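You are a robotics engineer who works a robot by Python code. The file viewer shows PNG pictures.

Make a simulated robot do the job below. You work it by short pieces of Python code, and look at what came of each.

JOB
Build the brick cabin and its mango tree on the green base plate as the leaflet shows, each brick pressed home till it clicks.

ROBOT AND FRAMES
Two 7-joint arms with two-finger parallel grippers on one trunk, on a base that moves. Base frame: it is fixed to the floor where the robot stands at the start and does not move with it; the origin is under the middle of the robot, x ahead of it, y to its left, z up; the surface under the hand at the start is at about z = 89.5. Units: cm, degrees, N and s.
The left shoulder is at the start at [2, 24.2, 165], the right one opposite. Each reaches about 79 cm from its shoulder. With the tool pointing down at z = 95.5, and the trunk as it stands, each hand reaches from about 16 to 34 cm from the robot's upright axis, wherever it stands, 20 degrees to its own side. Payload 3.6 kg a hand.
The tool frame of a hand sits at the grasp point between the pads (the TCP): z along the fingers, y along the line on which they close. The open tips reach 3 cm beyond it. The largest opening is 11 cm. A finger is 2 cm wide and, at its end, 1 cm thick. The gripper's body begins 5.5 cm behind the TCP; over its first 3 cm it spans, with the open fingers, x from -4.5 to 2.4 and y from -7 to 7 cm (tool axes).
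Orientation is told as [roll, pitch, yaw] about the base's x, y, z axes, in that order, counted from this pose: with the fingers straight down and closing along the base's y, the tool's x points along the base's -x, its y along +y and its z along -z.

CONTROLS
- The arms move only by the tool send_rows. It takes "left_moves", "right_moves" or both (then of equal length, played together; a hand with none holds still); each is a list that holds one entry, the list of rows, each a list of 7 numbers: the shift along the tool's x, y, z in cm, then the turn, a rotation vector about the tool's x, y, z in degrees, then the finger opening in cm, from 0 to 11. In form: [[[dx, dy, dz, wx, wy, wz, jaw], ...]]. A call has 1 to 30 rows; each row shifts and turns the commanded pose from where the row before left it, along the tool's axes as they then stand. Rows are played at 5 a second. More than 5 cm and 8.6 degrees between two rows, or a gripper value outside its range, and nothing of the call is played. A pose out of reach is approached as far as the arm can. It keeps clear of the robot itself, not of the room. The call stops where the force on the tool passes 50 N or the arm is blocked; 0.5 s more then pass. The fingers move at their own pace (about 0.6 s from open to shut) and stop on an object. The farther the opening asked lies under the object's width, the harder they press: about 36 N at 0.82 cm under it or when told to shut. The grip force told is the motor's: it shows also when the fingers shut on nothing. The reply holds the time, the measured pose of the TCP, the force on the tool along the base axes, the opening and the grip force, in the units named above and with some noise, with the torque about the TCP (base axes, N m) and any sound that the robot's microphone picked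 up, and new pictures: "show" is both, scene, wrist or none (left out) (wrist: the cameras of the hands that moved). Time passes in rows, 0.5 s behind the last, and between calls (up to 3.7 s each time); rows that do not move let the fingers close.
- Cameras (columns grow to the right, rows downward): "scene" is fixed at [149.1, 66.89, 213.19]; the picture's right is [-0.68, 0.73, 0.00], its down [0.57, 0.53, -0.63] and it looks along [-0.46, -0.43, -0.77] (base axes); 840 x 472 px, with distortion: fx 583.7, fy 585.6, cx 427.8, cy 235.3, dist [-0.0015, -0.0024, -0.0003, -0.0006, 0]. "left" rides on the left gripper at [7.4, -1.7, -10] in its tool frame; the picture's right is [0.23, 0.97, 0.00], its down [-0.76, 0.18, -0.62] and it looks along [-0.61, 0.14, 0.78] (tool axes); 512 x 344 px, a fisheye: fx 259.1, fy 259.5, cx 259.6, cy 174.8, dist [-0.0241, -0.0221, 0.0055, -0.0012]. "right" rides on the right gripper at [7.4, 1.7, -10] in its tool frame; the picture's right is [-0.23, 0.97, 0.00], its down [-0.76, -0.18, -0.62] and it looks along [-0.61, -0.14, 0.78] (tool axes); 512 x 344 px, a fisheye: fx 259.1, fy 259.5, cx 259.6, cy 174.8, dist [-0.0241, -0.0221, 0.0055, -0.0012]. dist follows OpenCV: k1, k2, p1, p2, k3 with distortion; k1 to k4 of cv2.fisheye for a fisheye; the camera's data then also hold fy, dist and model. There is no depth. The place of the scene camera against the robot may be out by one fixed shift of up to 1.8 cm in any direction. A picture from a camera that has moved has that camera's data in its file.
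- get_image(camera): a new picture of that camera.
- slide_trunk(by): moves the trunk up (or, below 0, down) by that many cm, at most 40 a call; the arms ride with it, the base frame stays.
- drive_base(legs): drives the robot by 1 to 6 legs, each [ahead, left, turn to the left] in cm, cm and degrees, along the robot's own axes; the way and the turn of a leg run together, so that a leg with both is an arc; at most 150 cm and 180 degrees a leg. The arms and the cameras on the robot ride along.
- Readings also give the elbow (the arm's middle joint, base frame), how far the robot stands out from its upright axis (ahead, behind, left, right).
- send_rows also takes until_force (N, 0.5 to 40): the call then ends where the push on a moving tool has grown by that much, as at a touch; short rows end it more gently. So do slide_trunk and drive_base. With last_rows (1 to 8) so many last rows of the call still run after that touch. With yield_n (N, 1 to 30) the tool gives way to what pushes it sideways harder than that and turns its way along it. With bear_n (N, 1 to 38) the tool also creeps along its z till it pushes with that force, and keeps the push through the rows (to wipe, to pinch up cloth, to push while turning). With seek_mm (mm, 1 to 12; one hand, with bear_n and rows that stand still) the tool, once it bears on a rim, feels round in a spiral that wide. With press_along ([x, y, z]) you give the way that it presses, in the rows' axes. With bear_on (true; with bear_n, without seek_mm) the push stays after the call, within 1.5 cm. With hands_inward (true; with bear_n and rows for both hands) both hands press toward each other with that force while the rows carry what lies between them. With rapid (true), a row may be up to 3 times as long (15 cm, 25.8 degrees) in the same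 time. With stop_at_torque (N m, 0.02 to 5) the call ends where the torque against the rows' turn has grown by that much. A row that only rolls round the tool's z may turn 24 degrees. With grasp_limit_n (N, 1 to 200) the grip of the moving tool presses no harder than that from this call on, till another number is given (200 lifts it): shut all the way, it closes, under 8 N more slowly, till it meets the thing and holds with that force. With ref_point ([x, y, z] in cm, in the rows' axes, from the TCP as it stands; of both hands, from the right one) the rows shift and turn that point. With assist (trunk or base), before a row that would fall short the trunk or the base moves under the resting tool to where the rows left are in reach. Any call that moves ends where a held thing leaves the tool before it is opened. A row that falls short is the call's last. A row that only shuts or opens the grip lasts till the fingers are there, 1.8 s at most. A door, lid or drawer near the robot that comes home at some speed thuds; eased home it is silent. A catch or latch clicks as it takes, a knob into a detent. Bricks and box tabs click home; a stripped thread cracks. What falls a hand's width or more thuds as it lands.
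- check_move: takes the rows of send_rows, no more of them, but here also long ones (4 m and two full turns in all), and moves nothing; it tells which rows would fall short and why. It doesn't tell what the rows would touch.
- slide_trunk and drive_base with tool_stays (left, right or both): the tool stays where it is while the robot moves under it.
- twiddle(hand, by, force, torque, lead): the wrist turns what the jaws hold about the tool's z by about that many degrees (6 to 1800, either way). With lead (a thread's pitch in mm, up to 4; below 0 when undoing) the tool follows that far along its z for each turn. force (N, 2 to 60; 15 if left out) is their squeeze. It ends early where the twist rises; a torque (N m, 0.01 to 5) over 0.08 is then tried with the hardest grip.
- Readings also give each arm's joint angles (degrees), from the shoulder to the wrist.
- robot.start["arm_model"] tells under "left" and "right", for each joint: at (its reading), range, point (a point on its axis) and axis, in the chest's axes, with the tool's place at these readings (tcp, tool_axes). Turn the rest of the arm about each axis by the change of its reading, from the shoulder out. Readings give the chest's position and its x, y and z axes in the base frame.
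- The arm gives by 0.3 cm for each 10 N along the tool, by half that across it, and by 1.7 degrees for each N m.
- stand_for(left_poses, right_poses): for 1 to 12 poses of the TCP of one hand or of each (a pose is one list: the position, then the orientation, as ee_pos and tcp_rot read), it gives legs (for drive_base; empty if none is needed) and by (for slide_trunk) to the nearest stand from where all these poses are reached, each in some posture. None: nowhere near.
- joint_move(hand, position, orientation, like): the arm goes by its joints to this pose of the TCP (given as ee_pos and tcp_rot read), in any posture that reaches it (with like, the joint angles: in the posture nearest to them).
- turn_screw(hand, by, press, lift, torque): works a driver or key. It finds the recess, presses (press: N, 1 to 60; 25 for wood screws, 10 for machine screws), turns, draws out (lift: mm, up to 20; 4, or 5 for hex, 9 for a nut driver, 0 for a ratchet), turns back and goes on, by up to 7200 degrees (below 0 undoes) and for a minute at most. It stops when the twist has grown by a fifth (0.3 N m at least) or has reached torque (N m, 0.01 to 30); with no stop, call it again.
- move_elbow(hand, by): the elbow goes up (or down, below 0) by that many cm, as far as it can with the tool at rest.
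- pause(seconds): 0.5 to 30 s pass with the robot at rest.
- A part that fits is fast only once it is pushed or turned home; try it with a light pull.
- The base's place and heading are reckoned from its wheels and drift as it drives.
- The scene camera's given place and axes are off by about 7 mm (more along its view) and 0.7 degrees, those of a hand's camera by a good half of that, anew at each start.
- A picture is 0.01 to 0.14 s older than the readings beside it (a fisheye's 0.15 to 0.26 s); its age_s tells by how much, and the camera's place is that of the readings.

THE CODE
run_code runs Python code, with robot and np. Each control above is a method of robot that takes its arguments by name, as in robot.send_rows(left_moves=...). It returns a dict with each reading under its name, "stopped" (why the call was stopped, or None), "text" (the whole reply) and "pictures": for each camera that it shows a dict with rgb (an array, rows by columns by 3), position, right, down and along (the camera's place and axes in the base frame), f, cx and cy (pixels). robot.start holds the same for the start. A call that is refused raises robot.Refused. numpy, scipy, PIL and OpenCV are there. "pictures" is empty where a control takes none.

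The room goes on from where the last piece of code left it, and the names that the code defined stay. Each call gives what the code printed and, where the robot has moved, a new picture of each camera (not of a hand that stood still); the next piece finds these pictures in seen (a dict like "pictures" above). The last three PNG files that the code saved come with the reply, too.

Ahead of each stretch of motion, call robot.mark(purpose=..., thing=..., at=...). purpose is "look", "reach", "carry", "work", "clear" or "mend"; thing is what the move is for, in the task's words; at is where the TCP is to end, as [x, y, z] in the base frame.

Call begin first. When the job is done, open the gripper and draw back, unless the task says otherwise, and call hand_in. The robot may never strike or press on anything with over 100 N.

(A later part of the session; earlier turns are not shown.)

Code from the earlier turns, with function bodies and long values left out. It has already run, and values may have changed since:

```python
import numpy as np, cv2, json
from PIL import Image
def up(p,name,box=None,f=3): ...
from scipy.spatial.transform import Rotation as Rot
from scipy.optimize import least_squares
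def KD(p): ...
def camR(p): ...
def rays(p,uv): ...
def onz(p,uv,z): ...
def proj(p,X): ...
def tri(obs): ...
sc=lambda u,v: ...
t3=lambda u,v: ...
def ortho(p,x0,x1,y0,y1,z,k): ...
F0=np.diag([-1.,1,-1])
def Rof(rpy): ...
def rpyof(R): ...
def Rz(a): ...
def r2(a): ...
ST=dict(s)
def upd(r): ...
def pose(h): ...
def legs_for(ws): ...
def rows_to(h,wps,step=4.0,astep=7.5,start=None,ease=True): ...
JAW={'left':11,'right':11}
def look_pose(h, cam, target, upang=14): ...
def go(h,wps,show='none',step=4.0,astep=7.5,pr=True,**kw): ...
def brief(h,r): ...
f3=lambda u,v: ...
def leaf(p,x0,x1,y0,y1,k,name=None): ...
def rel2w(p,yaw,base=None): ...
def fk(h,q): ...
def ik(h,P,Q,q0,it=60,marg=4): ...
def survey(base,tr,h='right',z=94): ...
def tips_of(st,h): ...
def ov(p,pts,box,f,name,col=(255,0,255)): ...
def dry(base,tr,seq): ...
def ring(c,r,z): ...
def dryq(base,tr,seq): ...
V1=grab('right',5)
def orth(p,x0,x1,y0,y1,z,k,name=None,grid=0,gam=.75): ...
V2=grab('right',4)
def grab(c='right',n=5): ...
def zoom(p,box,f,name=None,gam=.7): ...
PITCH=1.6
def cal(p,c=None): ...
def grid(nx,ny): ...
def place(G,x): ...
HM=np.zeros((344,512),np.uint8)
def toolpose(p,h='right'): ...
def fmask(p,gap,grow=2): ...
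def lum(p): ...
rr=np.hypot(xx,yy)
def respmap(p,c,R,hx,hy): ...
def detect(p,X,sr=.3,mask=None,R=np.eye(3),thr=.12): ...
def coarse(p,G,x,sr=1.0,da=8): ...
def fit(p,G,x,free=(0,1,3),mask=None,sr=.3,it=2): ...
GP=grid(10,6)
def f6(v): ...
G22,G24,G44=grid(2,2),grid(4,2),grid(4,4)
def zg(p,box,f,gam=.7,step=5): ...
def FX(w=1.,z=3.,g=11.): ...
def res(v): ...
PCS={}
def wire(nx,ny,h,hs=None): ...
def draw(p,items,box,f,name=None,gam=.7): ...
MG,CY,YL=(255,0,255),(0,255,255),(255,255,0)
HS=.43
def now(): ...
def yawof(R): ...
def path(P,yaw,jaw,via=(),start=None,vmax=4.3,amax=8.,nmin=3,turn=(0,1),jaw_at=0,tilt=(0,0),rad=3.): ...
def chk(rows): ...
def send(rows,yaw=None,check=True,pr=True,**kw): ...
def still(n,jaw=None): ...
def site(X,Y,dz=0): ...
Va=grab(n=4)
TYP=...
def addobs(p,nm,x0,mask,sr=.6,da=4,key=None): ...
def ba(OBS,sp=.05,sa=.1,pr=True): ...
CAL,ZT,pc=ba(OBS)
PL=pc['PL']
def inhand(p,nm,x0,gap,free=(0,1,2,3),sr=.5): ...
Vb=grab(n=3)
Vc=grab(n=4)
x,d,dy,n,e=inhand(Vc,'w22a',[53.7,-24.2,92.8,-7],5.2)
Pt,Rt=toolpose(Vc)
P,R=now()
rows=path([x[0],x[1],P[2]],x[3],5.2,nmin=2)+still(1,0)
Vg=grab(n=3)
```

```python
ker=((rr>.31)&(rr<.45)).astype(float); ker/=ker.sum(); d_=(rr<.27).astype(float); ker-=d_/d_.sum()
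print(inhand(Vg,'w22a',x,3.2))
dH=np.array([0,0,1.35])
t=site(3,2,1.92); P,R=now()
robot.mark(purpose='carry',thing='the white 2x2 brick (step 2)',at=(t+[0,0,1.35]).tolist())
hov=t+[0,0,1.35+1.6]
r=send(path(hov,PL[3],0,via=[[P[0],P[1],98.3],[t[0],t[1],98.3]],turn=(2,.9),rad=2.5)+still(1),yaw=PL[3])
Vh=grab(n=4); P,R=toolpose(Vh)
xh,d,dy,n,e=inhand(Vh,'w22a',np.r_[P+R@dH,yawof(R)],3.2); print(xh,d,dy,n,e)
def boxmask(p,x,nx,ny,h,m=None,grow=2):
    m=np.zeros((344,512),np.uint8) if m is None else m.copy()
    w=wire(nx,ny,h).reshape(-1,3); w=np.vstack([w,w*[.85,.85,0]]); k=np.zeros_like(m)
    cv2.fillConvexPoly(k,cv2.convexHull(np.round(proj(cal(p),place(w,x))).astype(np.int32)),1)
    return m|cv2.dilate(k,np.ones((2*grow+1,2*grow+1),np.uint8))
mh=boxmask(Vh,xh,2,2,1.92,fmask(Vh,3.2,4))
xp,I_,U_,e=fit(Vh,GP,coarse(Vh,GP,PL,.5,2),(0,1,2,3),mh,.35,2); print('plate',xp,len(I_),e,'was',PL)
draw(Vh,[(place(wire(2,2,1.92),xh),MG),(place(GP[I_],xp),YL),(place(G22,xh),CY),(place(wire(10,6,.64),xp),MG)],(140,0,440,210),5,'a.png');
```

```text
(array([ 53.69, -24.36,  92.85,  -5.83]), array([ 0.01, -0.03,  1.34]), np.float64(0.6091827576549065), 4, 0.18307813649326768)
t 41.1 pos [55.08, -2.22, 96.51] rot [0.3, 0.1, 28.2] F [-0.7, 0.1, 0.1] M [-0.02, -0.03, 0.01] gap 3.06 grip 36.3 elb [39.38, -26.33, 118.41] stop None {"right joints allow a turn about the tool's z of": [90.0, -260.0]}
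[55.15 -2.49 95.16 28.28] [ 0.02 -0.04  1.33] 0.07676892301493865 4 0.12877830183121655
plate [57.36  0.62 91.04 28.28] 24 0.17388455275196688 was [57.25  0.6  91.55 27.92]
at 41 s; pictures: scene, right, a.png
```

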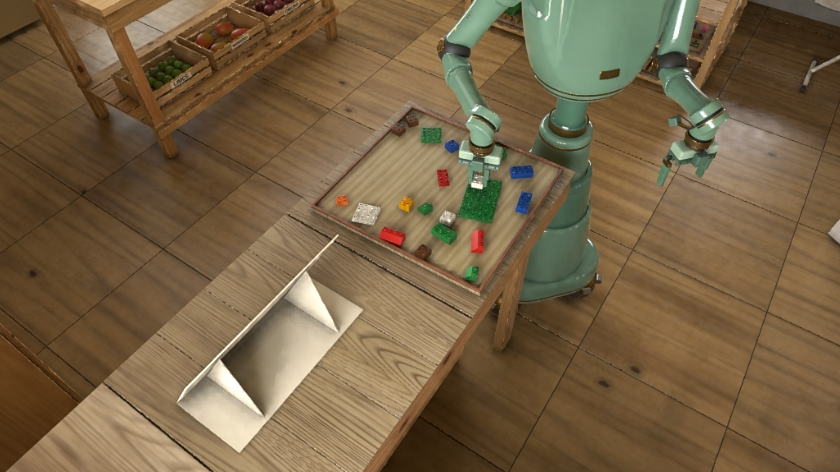

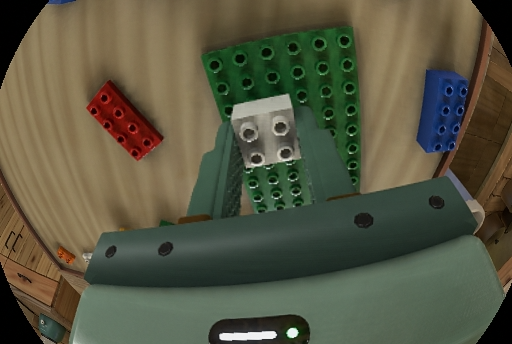

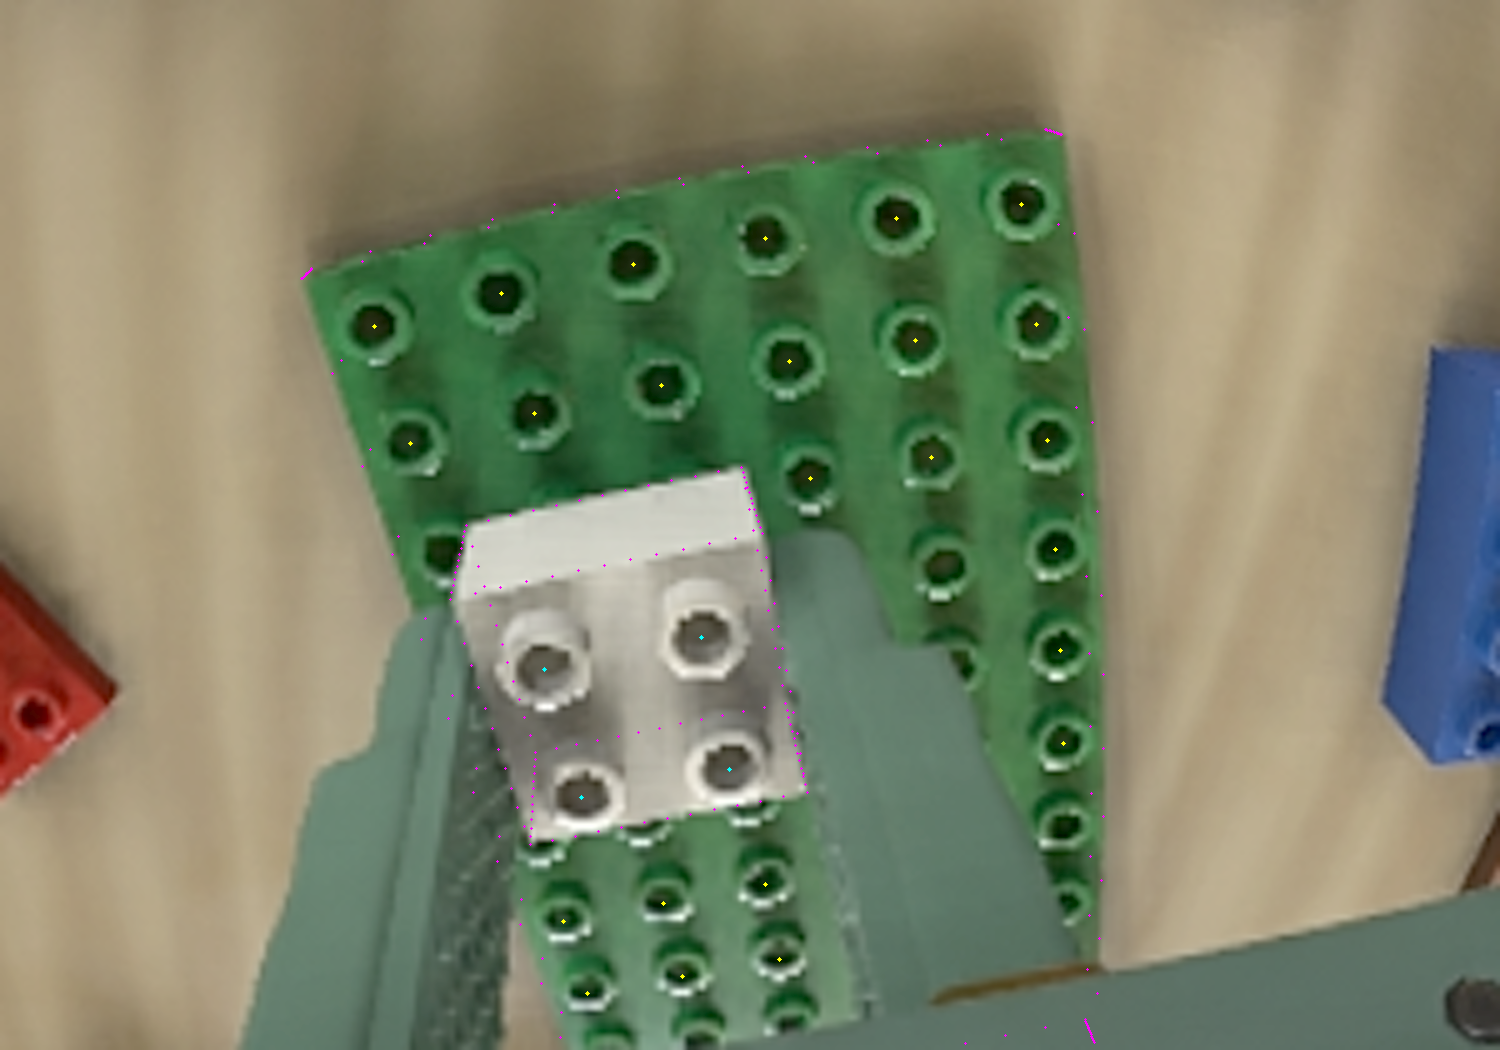

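```python
r=upd(robot.pause(seconds=.5)); brief('right',r)
Vi=grab(n=4); P,R=toolpose(Vi); print(P,rpyof(R),Vi['age_s'],Vh['age_s'],toolpose(Vh)[0],rpyof(toolpose(Vh)[1]))
xh,d,dy,n,e=inhand(Vi,'w22a',np.r_[P+R@dH,yawof(R)],3.2); print(xh,d,dy,n,e)
xp,I_,U_,e=fit(Vi,GP,xp,(0,1,2,3),mh,.35,2); print('plate',xp,len(I_),e,'was',PL)
def pnp(p,G,U,x):
    q=cal(p); f=lambda v:(proj(q,G@Rot.from_euler('xyz',v[3:],degrees=True).as_matrix().T+v[:3])-U).ravel()
    o=least_squares(f,np.r_[x[:3],0,0,x[3]],loss='soft_l1',f_scale=.4); return o.x,np.sqrt(np.mean(o.fun**2))
print(pnp(Vi,GP[I_],U_,xp))
for nm in('rp','b24b'):
    G=TYP[nm][0]; x=coarse(Vi,G,PCS[nm],.8,4); x,J_,W_,e=fit(Vi,G,x,(0,1,2,3),None,.35,3); print(nm,x,len(J_),round(e,2),PCS[nm])
```

```text
t 41.6 pos [55.06, -2.21, 96.54] rot [0.3, 0.0, 28.2] F [0.4, 0.0, 0.7] M [0.0, 0.01, 0.02] gap 3.06 grip 36.0 elb [39.38, -26.33, 118.41] stop None {'left_mean force': [-0.02, 0.08, 0.13], 'right_mean force': [-0.59, -0.02, -0.05]}
[55.14 -2.44 96.53] [ 0.37  0.33 28.16] 0.237 0.26 [55.16 -2.45 96.5 ] [ 0.35  0.35 28.2 ]
[55.13 -2.48 95.19 28.21] [ 0.02 -0.04  1.34] 0.05193552090641873 4 0.1393762701478642
plate [57.33  0.6  91.54 28.09] 21 0.11497122682497506 was [57.25  0.6  91.55 27.92]
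(array([57.33,  0.6 , 91.54,  0.08,  0.26, 28.11]), np.float64(0.08171814597759076))
rp [ 58.61 -12.72  91.52  49.31] 8 0.07 [ 58.46 -12.72  91.55  48.9 ]
b24b [50.6  10.7  92.85 23.43] 8 0.07 [50.55 10.72 92.83 23.12]
at 42 s; pictures: scene
```

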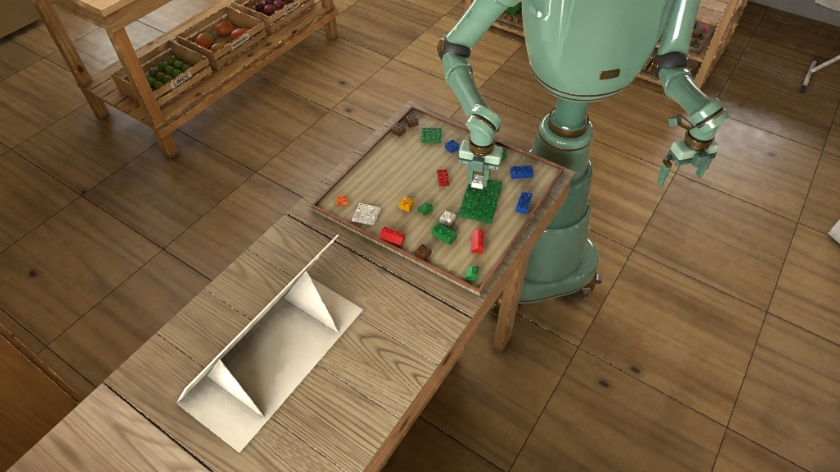

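```python
PL=xp.copy()
t=site(3,2,1.92); Q=Rof([0,0,PL[3]-dy]); T=t-Q@d; print('seated TCP',T,'now',P)
robot.mark(purpose='carry',thing='the white 2x2 brick (step 2)',at=T.tolist())
rows=path(T+[0,0,.9],PL[3]-dy,0,nmin=2)+[[0,0,.15,0,0,0,0]]*6
r=send(rows,yaw=PL[3],until_force=4)
Vj=grab(n=3); P,R=toolpose(Vj); print(P,rpyof(R),P-T)
xh,d2,dy2,n,e=inhand(Vj,'w22a',np.r_[P+R@d,yawof(R)],3.2); print(xh,d2,dy2,n,e)
xq,I_,U_,e=fit(Vj,GP,PL,(0,1,2,3),boxmask(Vj,xh,2,2,1.92,fmask(Vj,3.2,4)),.35,2); print('plate',xq,len(I_),e)
def inplate(x,pl): v=Rz(pl[3]).T@(x[:3]-pl[:3]); return np.r_[v[0]/PITCH+5,v[1]/PITCH+3,v[2],(x[3]-pl[3]+45)%90-45]
print(inplate(xh,xq))
```

```text
seated TCP [55.25 -2.27 94.8 ] now [55.14 -2.44 96.53]
t 43.7 pos [55.23, -1.97, 95.26] rot [-0.1, -0.4, 28.1] F [-0.4, 0.5, 1.1] M [-0.01, 0.0, -0.01] gap 3.06 grip 35.9 elb [39.46, -26.16, 118.0] stop stopped in row 8 (right hand): the force on the tool changed by as much as was asked; the commanded pose now lies on the row's line, as far along as the tool got {"right joints allow a turn about the tool's z of": [90.0, -260.0], 'stopped in row 8 (right hand)': "the force on the tool changed by as much as was asked; the commanded pose now lies on the row's line, as far along as the tool got"}
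[55.18 -2.04 95.18] [-0.13 -0.43 28.15] [-0.07  0.23  0.38]
[55.18 -2.09 93.88 28.3 ] [ 0.04 -0.04  1.3 ] 0.14936302269548207 4 0.1617184065077777
plate [57.26  0.72 91.5  28.13] 21 0.12867201006083379
[3.03 2.07 2.38 0.17]
at 44 s; pictures: scene, right
```

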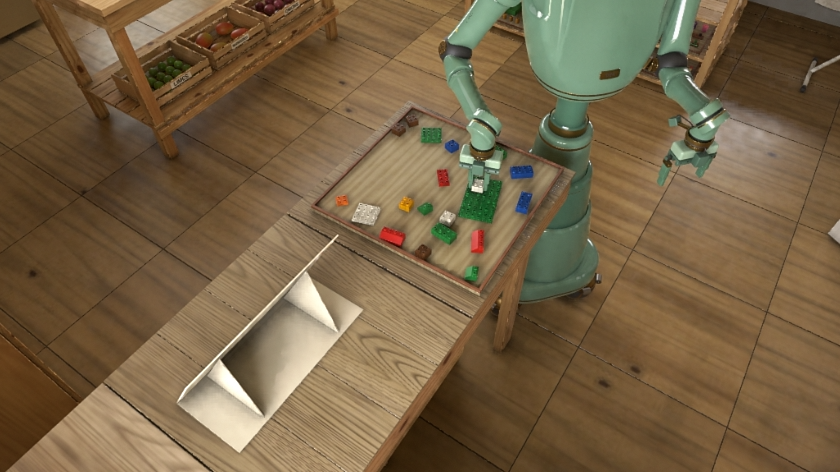

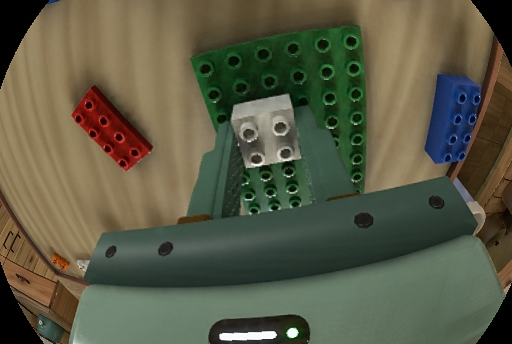

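```python
robot.mark(purpose='work',thing='press the white 2x2 brick home (step 2)',at=T.tolist())
r=send(still(3),check=False,bear_n=25,seek_mm=3); print(r['text'])
Vk=grab(n=3); P,R=toolpose(Vk); print(P,rpyof(R),P-T)
xh,d2,dy2,n,e=inhand(Vk,'w22a',np.r_[P+R@d,yawof(R)],3.2); print(xh,d2,dy2,n,e)
xq,I_,U_,e=fit(Vk,GP,PL,(0,1,2,3),boxmask(Vk,xh,2,2,1.92,fmask(Vk,3.2,4)),.35,2); print('plate',xq,len(I_),e)
print(inplate(xh,xq))
```

```text
t 60.6 pos [55.23, -2.37, 95.22] rot [-0.2, -0.7, 27.0] F [1.6, 2.2, 5.8] M [-0.06, -0.04, 0.02] gap 3.06 grip 35.9 elb [39.65, -26.49, 118.32] stop None {'left_mean force': [-0.01, -0.01, 0.02], 'right_mean force': [0.03, 0.08, 7.85], "right joints allow a turn about the tool's z of": [100.0, -260.0], 'the right tool went since the first touch': [0.07, -0.36, -0.01]}
clock: 60.6
left_ee_pos: [19.09, 39.59, 100.76]
left_tcp_rot: [0.0, 0.0, 59.2]
left_force: [0.5, -0.3, 0.5]
left_mean force: [-0.01, -0.01, 0.02]
left_moment: [-0.02, 0.01, -0.04]
left_finger_gap: 11.01
left_grip_force: 0.0
left_joint angles: [11.6, -3.9, -14.4, 94.0, 48.4, -133.7, 64.0]
left_elbow: [-1.4, 19.35, 114.97]
right_ee_pos: [55.23, -2.37, 95.22]
right_tcp_rot: [-0.2, -0.7, 27.0]
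right_force: [1.6, 2.2, 5.8]
right_mean force: [0.03, 0.08, 7.85]
right_moment: [-0.06, -0.04, 0.02]
right_finger_gap: 3.06
right_grip_force: 35.9
right_joint angles: [-25.7, 23.7, 9.6, 111.6, 58.0, -104.9, 65.7]
right_elbow: [39.65, -26.49, 118.32]
right joints allow a turn about the tool's z of: [100.0, -260.0]
the right tool went since the first touch: [0.07, -0.36, -0.01]
trunk travel left (down, up): [-56.3, 20.0]
robot x, y, heading: [11.55, -1.29, 59.5]
stands out: [44.4, 31.7, 29.9, 44.4]
chest position: [11.82, -0.49, 144.98]
chest axes: [[0.5121, 0.8588, -0.0125], [-0.8589, 0.5121, -0.0001], [0.0063, 0.0108, 0.9999]]
[55.34 -2.27 95.18] [-0.26 -0.54 27.02] [ 0.08 -0.    0.38]
[55.32 -2.33 93.91 27.26] [ 0.06 -0.03  1.27] 0.23843072037859514 4 0.16484172284666304
plate [57.58  0.33 91.49 25.92] 20 0.11778119415326298
[3.   2.12 2.41 1.34]
at 61 s; pictures: scene, right
```

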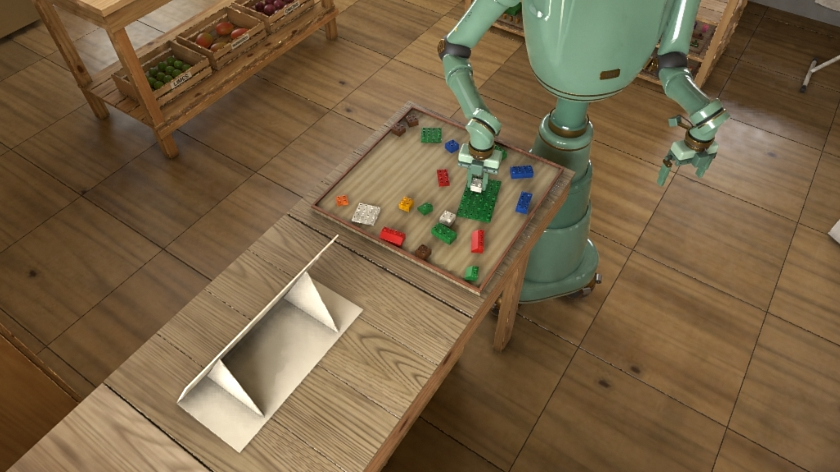

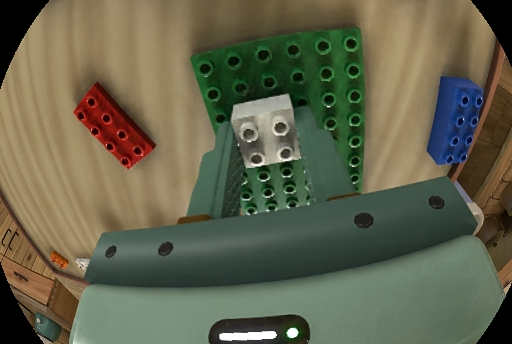

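```python
PL=xq.copy()
def measure(nm,d0,gap,dims,n=4,pl=None,extra=None):
    V=grab(n=n); P,R=toolpose(V)
    xh,d,dy,k,e=inhand(V,nm,np.r_[P+R@d0,yawof(R)],gap)
    m=boxmask(V,xh,*dims,fmask(V,gap,4))
    xq,I_,U_,e2=fit(V,GP,coarse(V,GP,PL,.4,2),(0,1,2,3),m,.35,2)
    print('tool',P,rpyof(R),'d',d,round(dy,2),k,round(e,2),'| plate',xq,len(I_),round(e2,2),'| brick in plate',np.round(inplate(xh,xq),3).tolist())
    return V,xh,xq,d
off=inplate(xh,xq); dv=Rz(PL[3])@np.array([(3-off[0])*PITCH,(2-off[1])*PITCH,0]); print(dv)
robot.mark(purpose='mend',thing='align the white 2x2 brick over its studs',at=(P+dv+[0,0,.3]).tolist())
rows=[[0,0,-.8,0,0,0,0],[*map(float,R.T@dv),0,0,float(off[3]),0],[0,0,.25,0,0,0,0]]
r=send(rows,check=False); r=upd(robot.pause(seconds=.5)); brief('right',r)
V,xh,xq,d2=measure('w22a',d,3.2,(2,2,1.92))
```

```text
[ 0.09 -0.18  0.  ]
t 61.4 pos [55.25, -2.5, 95.36] rot [-0.2, -0.7, 26.5] F [0.6, -0.1, -0.2] M [0.0, -0.01, 0.01] gap 3.06 grip 35.7 elb [39.61, -26.6, 118.61] stop None {"right joints allow a turn about the tool's z of": [100.0, -270.0]}
t 61.9 pos [55.24, -2.47, 95.39] rot [-0.2, -0.7, 26.5] F [0.1, 0.7, 0.6] M [-0.01, 0.01, -0.01] gap 3.06 grip 36.2 elb [39.61, -26.6, 118.61] stop None {'left_mean force': [0.05, 0.47, -0.19], 'right_mean force': [-0.23, 0.35, -0.11]}
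tool [55.16 -2.66 95.48] [-0.26 -0.6  26.59] d [ 0.05 -0.03  1.27] 0.3 4 0.18 | plate [57.33  0.17 91.56 27.73] 22 0.1 | brick in plate [2.951, 2.044, 2.653, -0.846]
at 62 s; pictures: scene
```

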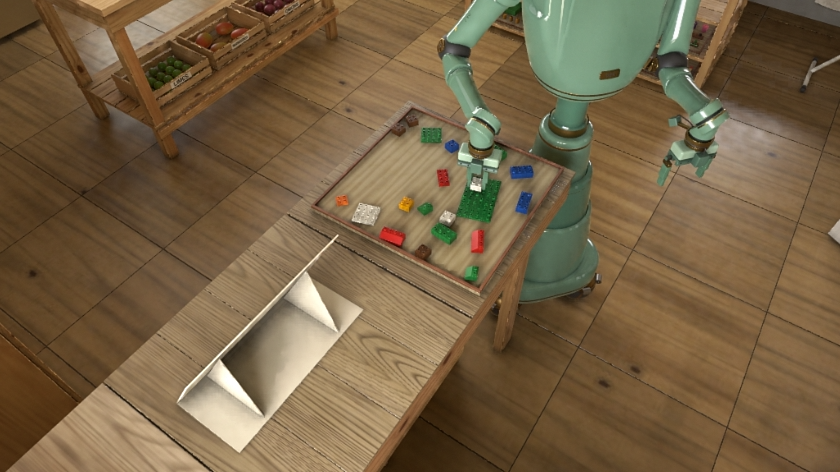

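```python
def eul(v): return Rot.from_euler('xyz',v,degrees=True).as_matrix()
def pnp2(p,G,U,x,st=.35):
    q=cal(p); f=lambda v:np.r_[(proj(q,G@eul(v[3:]).T+v[:3])-U).ravel()/.15,v[3:5]/st]
    o=least_squares(f,np.r_[x[:3],0,0,x[3]],loss='soft_l1',f_scale=2); return o.x,np.sqrt(np.mean(o.fun[:-2]**2))*.15
def holdfit(p,G,d0,ya=0,sz=.05):
    """studs of the held piece, with axes along the tool's; returns stud-top centre in tool axes and turn"""
    P,R=toolpose(p); Rb=R@F0; q=cal(p)
    x=coarse(p,G,np.r_[P+R@d0,yawof(R)+ya],.45,3); v=np.r_[R.T@(x[:3]-P),0]
    W=lambda v,g:g@(Rb@Rz(ya+v[3])).T+P+R@v[:3]
    for k in range(2):
        D=detect(p,W(v,G),.3,HM if len(G)>4 else None); I=[a[0] for a in D]; U=np.array([a[1] for a in D])
        o=least_squares(lambda v:np.r_[(proj(q,W(v,G[I]))-U).ravel()/.2,(v[2]-d0[2])/sz,(v[3]-.1)/.25,(v[1]-d0[1])/.05],v,loss='soft_l1',f_scale=2); v=o.x
    return v,len(I),np.sqrt(np.mean(o.fun[:-3]**2))*.2
def relmeas(G,d0,gap,dims,tgt,ya=0,n=4,V=None,pr=True):
    """tgt=(X,Y,seated stud-top height over the plate's stud tops, yaw of the tool against the plate)"""
    V=grab(n=n) if V is None else V; P,R=toolpose(V); h=dims[2]
    v,k,e=holdfit(V,G,d0,ya); xh=np.r_[P+R@v[:3],yawof(R)+ya]
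    m=boxmask(V,xh,*dims,fmask(V,gap,4))
    xq,I_,U_,e2=fit(V,GP,coarse(V,GP,PL,.4,2),(0,1,2,3),m,.35,2)
    w,e2=pnp2(V,GP[I_],U_,xq); Rp=eul(w[3:])
    b=Rp.T@(P+R@(v[:3]+[0,0,h+HS])-w[:3])
    err=b-np.array([(tgt[0]-5)*PITCH,(tgt[1]-3)*PITCH,tgt[2]-h-HS]); e3=rpyof(Rp.T@R); e3[2]=(e3[2]+v[3]-tgt[3]+180)%360-180
    if pr: print('d',v,k,round(e,2),'| plate',w,len(I_),round(e2,2),'| ERR',np.round(err,3).tolist(),'tilt,yaw',e3)
    return dict(V=V,d=v[:3],w=w,Rp=Rp,err=err,e3=e3,P=P,R=R,xq=xq,xh=xh,bot=v[:3]+[0,0,h+HS])
def corr(M,dz,tilt=False,jaw=0,n=1):
    R=M['R']; Rp=M['Rp']; e=M['e3']
    Q=Rp@eul([0,0,-e[2]])@(eul([0,0,rpyof(Rp.T@R)[2]])@F0 if tilt else Rp.T@R)
    B=M['P']+R@M['bot']+Rp@np.array([-M['err'][0],-M['err'][1],dz]); T=B-Q@M['bot']
    return rows_to('right',[(T,Q,jaw,n)],start=(M['P'],R))
tg=(3,2,1.92,0)
M=relmeas(G22,np.array([.04,-.03,1.28]),3.2,(2,2,1.92),tg,V=V)
rows=corr(M,-.05,tilt=True); print(np.array(rows))
r=send(rows,check=False); r=upd(robot.pause(seconds=.5))
M=relmeas(G22,M['d'],3.2,(2,2,1.92),tg)
```

```text
d [ 0.04 -0.03  1.29  0.17] 4 0.14 | plate [57.33  0.17 91.56  0.16 -0.01 27.76] 22 0.09 | ERR [-0.043, 0.059, 0.721] tilt,yaw [-0.42 -0.59 -1.  ]
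[[-0.08 -0.08  0.05 -0.42  0.59 -1.01  0.  ]]
t 62.4 pos [55.35, -2.46, 95.44] rot [0.1, 0.1, 27.3] F [0.3, -0.7, 0.3] M [0.0, -0.01, 0.0] gap 3.06 grip 36.6 elb [39.78, -26.75, 118.28] stop None {"right joints allow a turn about the tool's z of": [100.0, -260.0]}
d [ 0.04 -0.04  1.29  0.15] 4 0.1 | plate [57.45  0.23 91.51  0.13 -0.01 27.63] 22 0.12 | ERR [-0.006, -0.041, 0.688] tilt,yaw [ 0.03  0.06 -0.02]
at 63 s; pictures: scene
```

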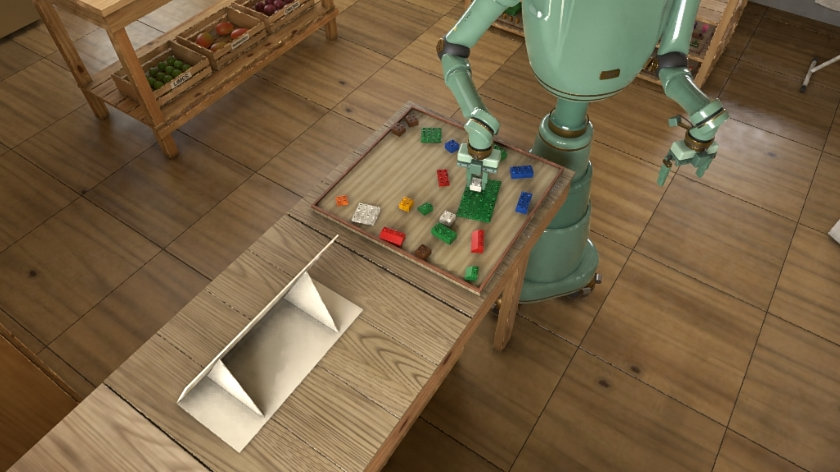

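```python
PL=M['xq']
robot.mark(purpose='work',thing='press the white 2x2 brick home (step 2)',at=(M['P']-[0,0,M['err'][2]]).tolist())
rows=corr(M,-.12)+[[0,0,.1,0,0,0,0]]*15
r=send(rows,check=False,until_force=25)
M=relmeas(G22,M['d'],3.2,(2,2,1.92),tg)
```

```text
t 66.8 pos [55.43, -2.38, 94.91] rot [0.1, 0.0, 27.4] F [0.6, -0.3, 0.6] M [-0.03, -0.02, -0.02] gap 3.06 grip 36.3 elb [39.63, -26.3, 118.36] stop stopped in row 16 (right hand): the force on the tool changed by as much as was asked; the commanded pose now lies on the row's line, as far along as the tool got {"right joints allow a turn about the tool's z of": [100.0, -260.0], 'heard': 'click', 'stopped in row 16 (right hand)': "the force on the tool changed by as much as was asked; the commanded pose now lies on the row's line, as far along as the tool got"}
d [ 0.04 -0.03  1.29  0.17] 4 0.1 | plate [57.5   0.29 91.71  0.05  0.   27.45] 21 0.12 | ERR [-0.009, 0.004, 0.059] tilt,yaw [-0.01  0.1   0.23]
at 67 s; pictures: scene, right
```

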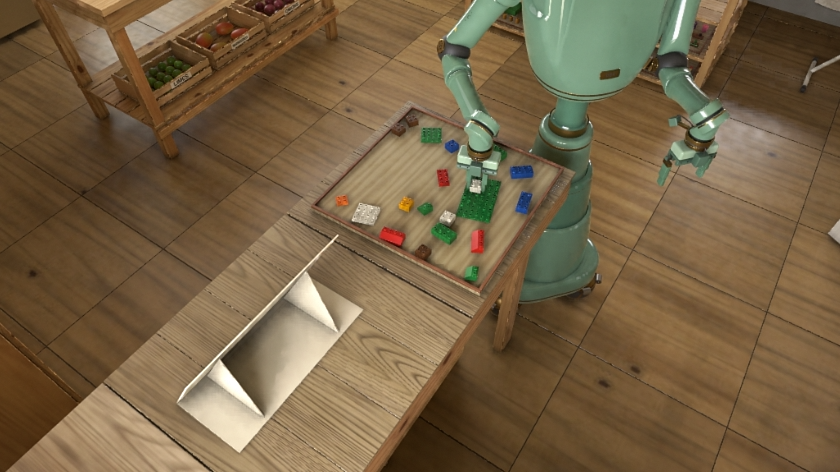

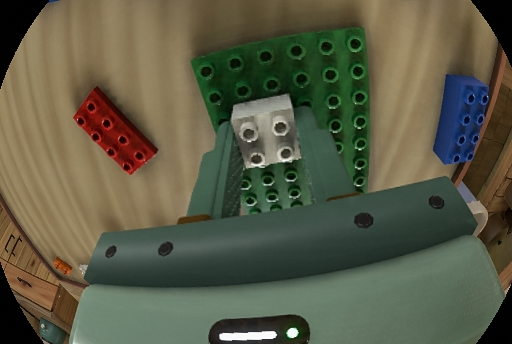

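```python
robot.mark(purpose='work',thing='check the white 2x2 brick with a light pull',at=(M['P']+[0,0,.3]).tolist())
r=send([[0,0,-.15,0,0,0,0]]*2+still(2),check=False,until_force=5)
M2=relmeas(G22,M['d'],3.2,(2,2,1.92),tg); print(M2['P']-M['P'],M2['w']-M['w'])
```

```text
t 67.8 pos [55.44, -2.38, 94.99] rot [0.1, 0.1, 27.4] F [0.1, 0.4, -0.5] M [-0.06, 0.02, 0.02] gap 3.06 grip 35.8 elb [39.62, -26.6, 118.59] stop None {'left_mean force': [-0.21, 0.38, -0.1], 'right_mean force': [0.05, -0.24, -0.86], "right joints allow a turn about the tool's z of": [100.0, -260.0]}
d [ 0.04 -0.03  1.29  0.16] 4 0.12 | plate [57.53  0.2  91.67  0.15  0.03 27.47] 21 0.12 | ERR [-0.01, 0.004, 0.06] tilt,yaw [-0.02  0.09  0.2 ]
[ 0.03 -0.1  -0.04] [ 0.03 -0.09 -0.04  0.09  0.03  0.02]
at 68 s; pictures: scene
```

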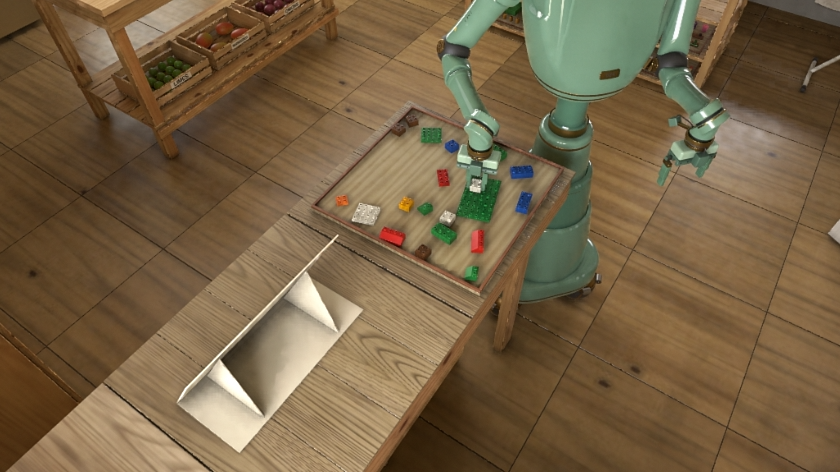

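```python
def refs(V,names,sr=.6):
    out={}
    for nm in names:
        G=TYP[nm][0]; x=coarse(V,G,PCS[nm],sr,3); x,J_,W_,e=fit(V,G,x,(0,1,2,3),None,.35,2); out[nm]=x
    return out
for V,w in((Vi,xp),(M['V'],M['w']),(M2['V'],M2['w'])): print(toolpose(V)[0],w,refs(V,['rp','b24b']))
a=zoom(M['V'],(160,10,480,220),2.4*1);b=zoom(M2['V'],(160,10,480,220),2.4); Image.fromarray(np.hstack([a,b])).save('a.png')
```

```text
[55.14 -2.44 96.53] [57.33  0.6  91.54 28.09] {'rp': array([ 58.61, -12.72,  91.52,  49.31]), 'b24b': array([50.6 , 10.7 , 92.85, 23.43])}
[55.42 -2.55 94.98] [57.5   0.29 91.71  0.05  0.   27.45] {'rp': array([ 58.47, -12.62,  91.72,  49.27]), 'b24b': array([50.49, 10.81, 92.97, 23.54])}
[55.45 -2.65 94.94] [57.53  0.2  91.67  0.15  0.03 27.47] {'rp': array([ 58.61, -12.63,  91.46,  49.29]), 'b24b': array([50.59, 10.79, 92.78, 23.66])}
at 68 s; pictures: a.png
```

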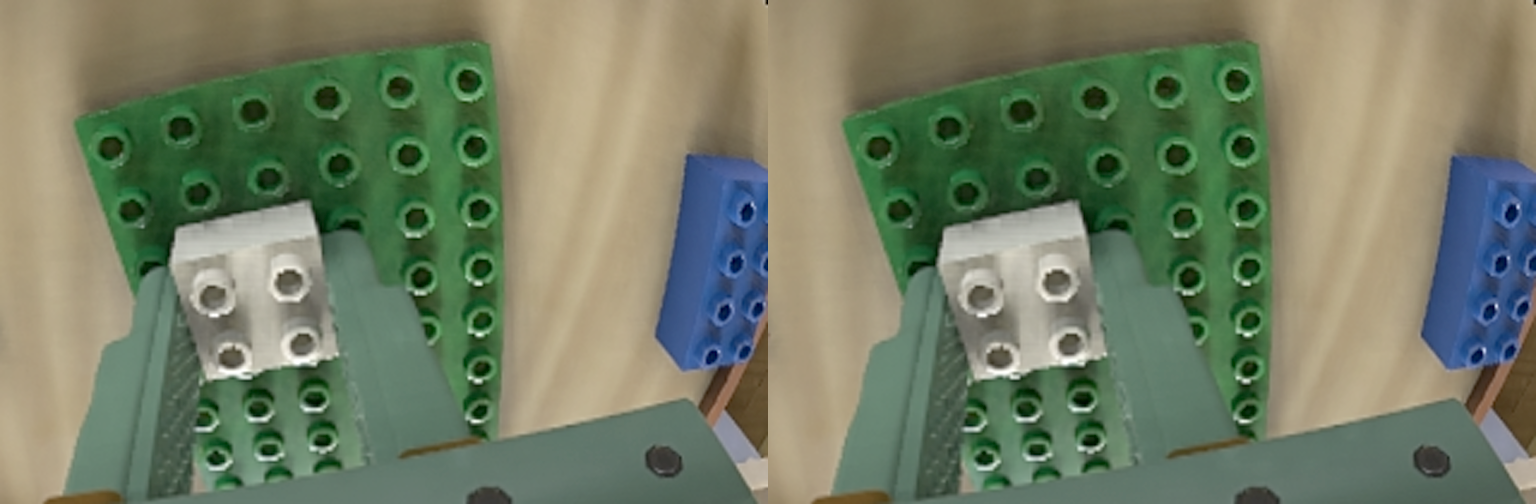

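```python
ZT=90.48
m1=fmask(V1,11); m2=fmask(V2,11)
PL0=np.array([57.27,.6,91.55,27.95])
def xf(x,a,b):  # carry pose x from the frame where the plate is a to the frame where it is b
    return np.r_[Rz(b[3]-a[3])@(x[:3]-a[:3])+b[:3],x[3]+b[3]-a[3]]
pl1=fit(V1,GP,coarse(V1,GP,PL0+[.3,.5,0,0],.7,2),(0,1,3),m1)[0]; pl2=fit(V2,GP,coarse(V2,GP,PL0+[.4,0,0,0],.7,2),(0,1,3),m2)[0]; print(pl1,pl2)
guess=dict(b22a=(47.3,-18.8,-8),b22b=(46.4,-11.3,-17),b24a=(41.5,3.5,-43),brA=(47,-35.7,-25),brB=(53,-35.7,8),w22b=(69.8,0,15),g24b=(74.5,2.6,95),ye=(73.7,-12,12),brC=(82.5,3,5),w44=(83.5,-17.8,31))
for nm,g in guess.items():
    G,h=TYP[nm]
    for V,pl,m in((V1,pl1,m1),(V2,pl2,m2)):
        try:
            x=coarse(V,G,xf(np.array([g[0],g[1],ZT+h+HS,g[2]]),pl1,pl),1.0,10); x,I_,U_,e=fit(V,G,x,(0,1,3),m,.35,2); y=xf(x,pl,PL0); print(nm,y,len(I_),round(e,2))
            if V is V1 or nm not in PCS: PCS[nm]=y
        except Exception as ex: print(nm,'fail')
PCS['g24a']=np.array([39.6,-7.3,ZT+1.92+HS,88])
its=[(place(wire(*(( 4,2) if len(TYP[n][0])==8 else (2,2) if len(TYP[n][0])==4 else (4,4)),TYP[n][1]),xf(PCS[n],PL0,pl1)),YL) for n in guess]
draw(V1,its,(85,0,385,215),5,'a.png');
```

```text
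[57.44  1.22 91.55 28.58] [57.55  0.71 91.55 28.22]
b22a [ 47.65 -19.87  92.83  -9.63] 1 0.0
b22a fail
b22b [ 46.1  -11.86  92.83 -17.05] 4 0.07
b22b fail
b24a [ 41.47   3.65  92.83 -42.54] 3 0.52
b24a fail
brA [ 46.92 -36.4   92.83 -24.79] 4 0.09
brA [ 47.24 -36.3   92.83 -23.26] 2 0.02
brB [ 52.95 -36.53  92.83   4.03] 4 0.12
brB [ 53.24 -36.39  92.83   6.19] 4 0.13
w22b [70.37 -0.65 92.83 23.48] 2 0.1
w22b [70.61 -0.67 92.83  3.18] 2 0.09
g24b [74.15  1.77 92.83 93.32] 7 0.5
g24b [73.35  1.85 92.83 94.44] 6 0.32
ye [ 73.47 -12.94  92.83  17.54] 2 0.09
ye [ 73.52 -12.69  92.83  17.66] 3 0.21
brC [82.34  2.07 92.83 14.01] 2 0.23
brC [82.29  2.07 92.83  7.3 ] 4 0.27
w44 [ 83.29 -18.81  91.55  27.26] 5 0.28
w44 [ 82.58 -18.23  91.55  26.37] 1 0.0
at 68 s; pictures: a.png
```

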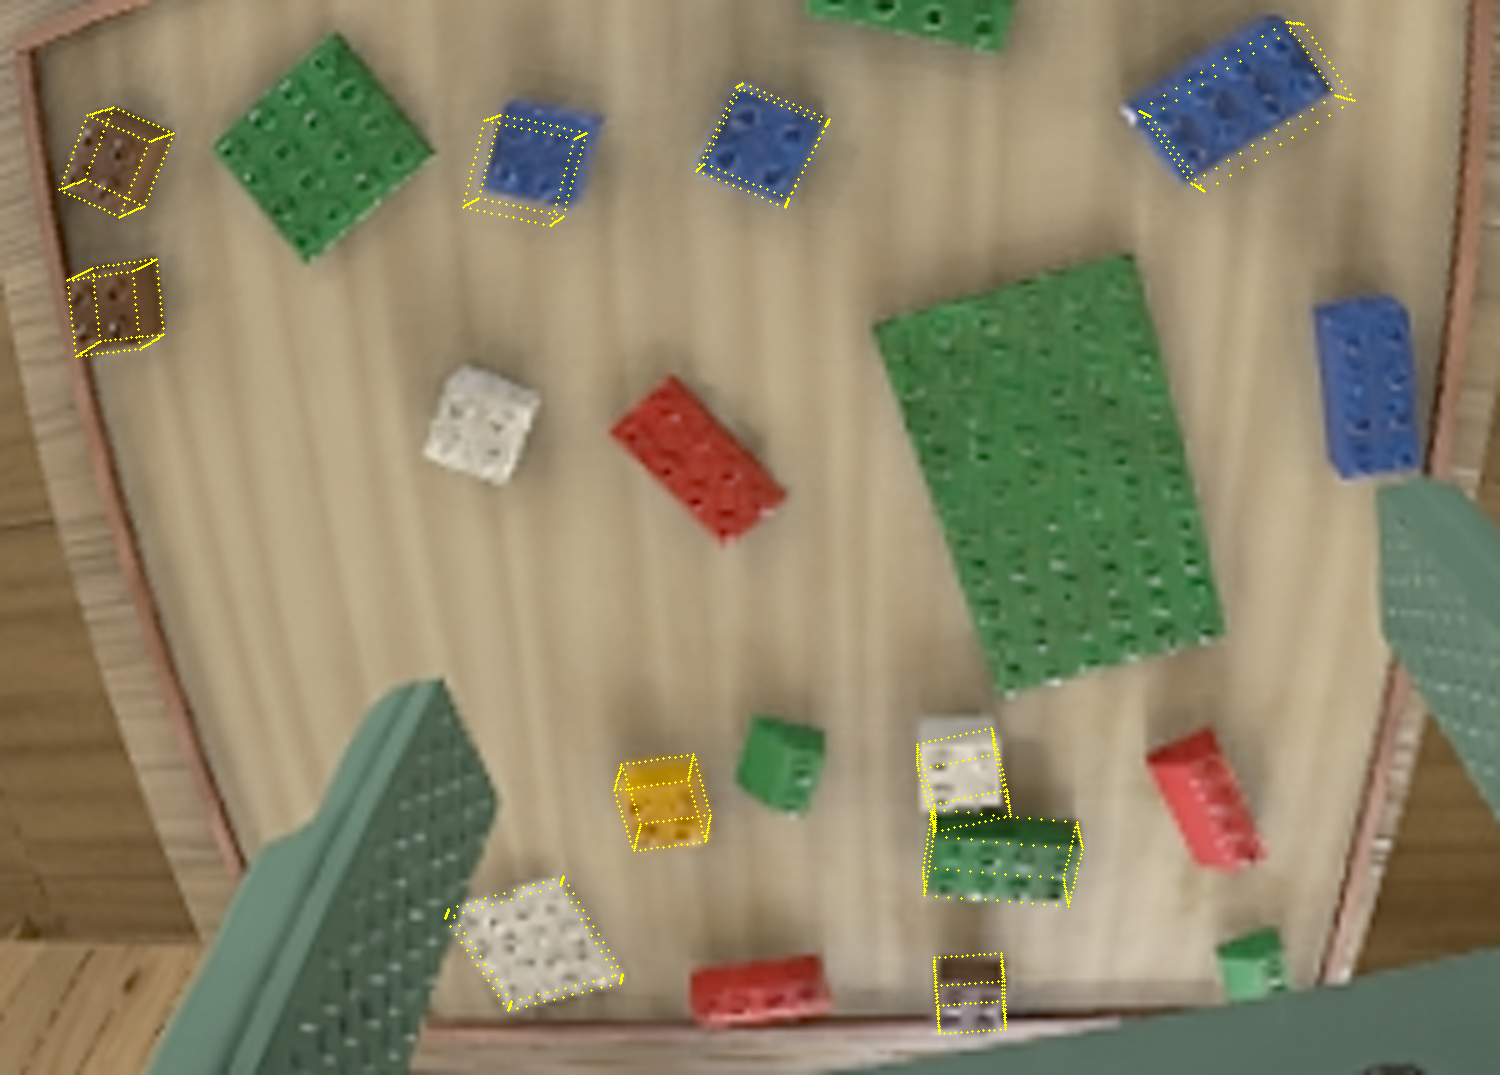

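```python
for k,v in dict(b22a=(46.9,-19.2,-8),b24a=(41,3.1,-43),w22b=(69.5,-.5,12)).items(): PCS[k]=np.array([v[0],v[1],ZT+2.35,v[2]])
PL=np.r_[M2['xq'][:2],91.55,M2['xq'][3]]
BUILT=[dict(X=3,Y=2,nx=2,ny=2,h=1.92,top=1.92)]
def dims_of(nm): n=len(TYP[nm][0]); return {4:(2,2),8:(4,2),16:(4,4)}[n]+(TYP[nm][1],)
def settle(): return upd(robot.pause(seconds=.5))
def leave_and_hover(nm,label,yaw,jaw,back=.3,openj=None,zc=None,hz=None,rise=4.5,via=(),prev='the placed brick'):
    P,R=now(); x=PCS[nm]; hz=x[2]+4.4 if hz is None else hz
    openj=ST['right_finger_gap']+1.6 if openj is None else openj
    Pd=P-[0,0,back]; zc=max(Pd[2]+rise,hz+.5) if zc is None else zc
    keep=JAW['right']; JAW['right']=openj
    b=path([x[0],x[1],hz],yaw,jaw,via=[[P[0],P[1],zc],*via,[x[0],x[1],max(hz+.5,zc if not len(via) else via[-1][2])]],start=(Pd,R),turn=(zc-Pd[2]-1.5,.95),jaw_at=zc-Pd[2]-1,rad=2.2); JAW['right']=keep
    a=[[0,0,back,0,0,0,keep]]+still(1,openj)
    t=chk(a+b)
    if not t.startswith('every'): raise RuntimeError(t)
    robot.mark(purpose='clear',thing=prev,at=Pd.tolist()); send(a,check=False,pr=False)
    robot.mark(purpose='reach',thing=label,at=[x[0],x[1],hz-3]); send(b,yaw=yaw,check=False); settle()
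    return look_piece(nm,jaw)
def look_piece(nm,jaw,sr=1.2,da=14,show=True):
    V=grab(n=4); G=TYP[nm][0]; m=fmask(V,jaw,1)
    x=coarse(V,G,PCS[nm],sr,da); x,I_,U_,e=fit(V,G,x,(0,1,2,3),None if len(G)<=4 else HM,.35,2); P,R=toolpose(V)
    print(nm,x,len(I_),round(e,2),'moved',x-PCS[nm],'in tool',R.T@(x[:3]-P))
    if show: draw(V,[(place(WIRE(nm),x),MG),(place(G,x),CY)],(110,0,430,215),3,'a.png')
    return V,x,len(I_),e
def WIRE(nm): return wire(*dims_of(nm))
V,x,n,e=leave_and_hover('b22b','the blue 2x2 brick (step 2)',-17,5.2,prev='the white 2x2 brick')
```

```text
t 70.7 pos [46.04, -11.69, 97.17] rot [0.0, 0.2, -17.0] F [0.6, -0.2, 0.5] M [-0.02, 0.0, 0.03] gap 5.2 grip 0.0 elb [25.5, -31.51, 122.89] stop None {"right joints allow a turn about the tool's z of": [40.0, -330.0]}
b22b [ 46.1  -11.82  92.82 -16.1 ] 4 0.07 moved [ 0.    0.04 -0.01  0.95] in tool [-0.27 -0.13  4.4 ]
at 71 s; pictures: scene, right, a.png
```

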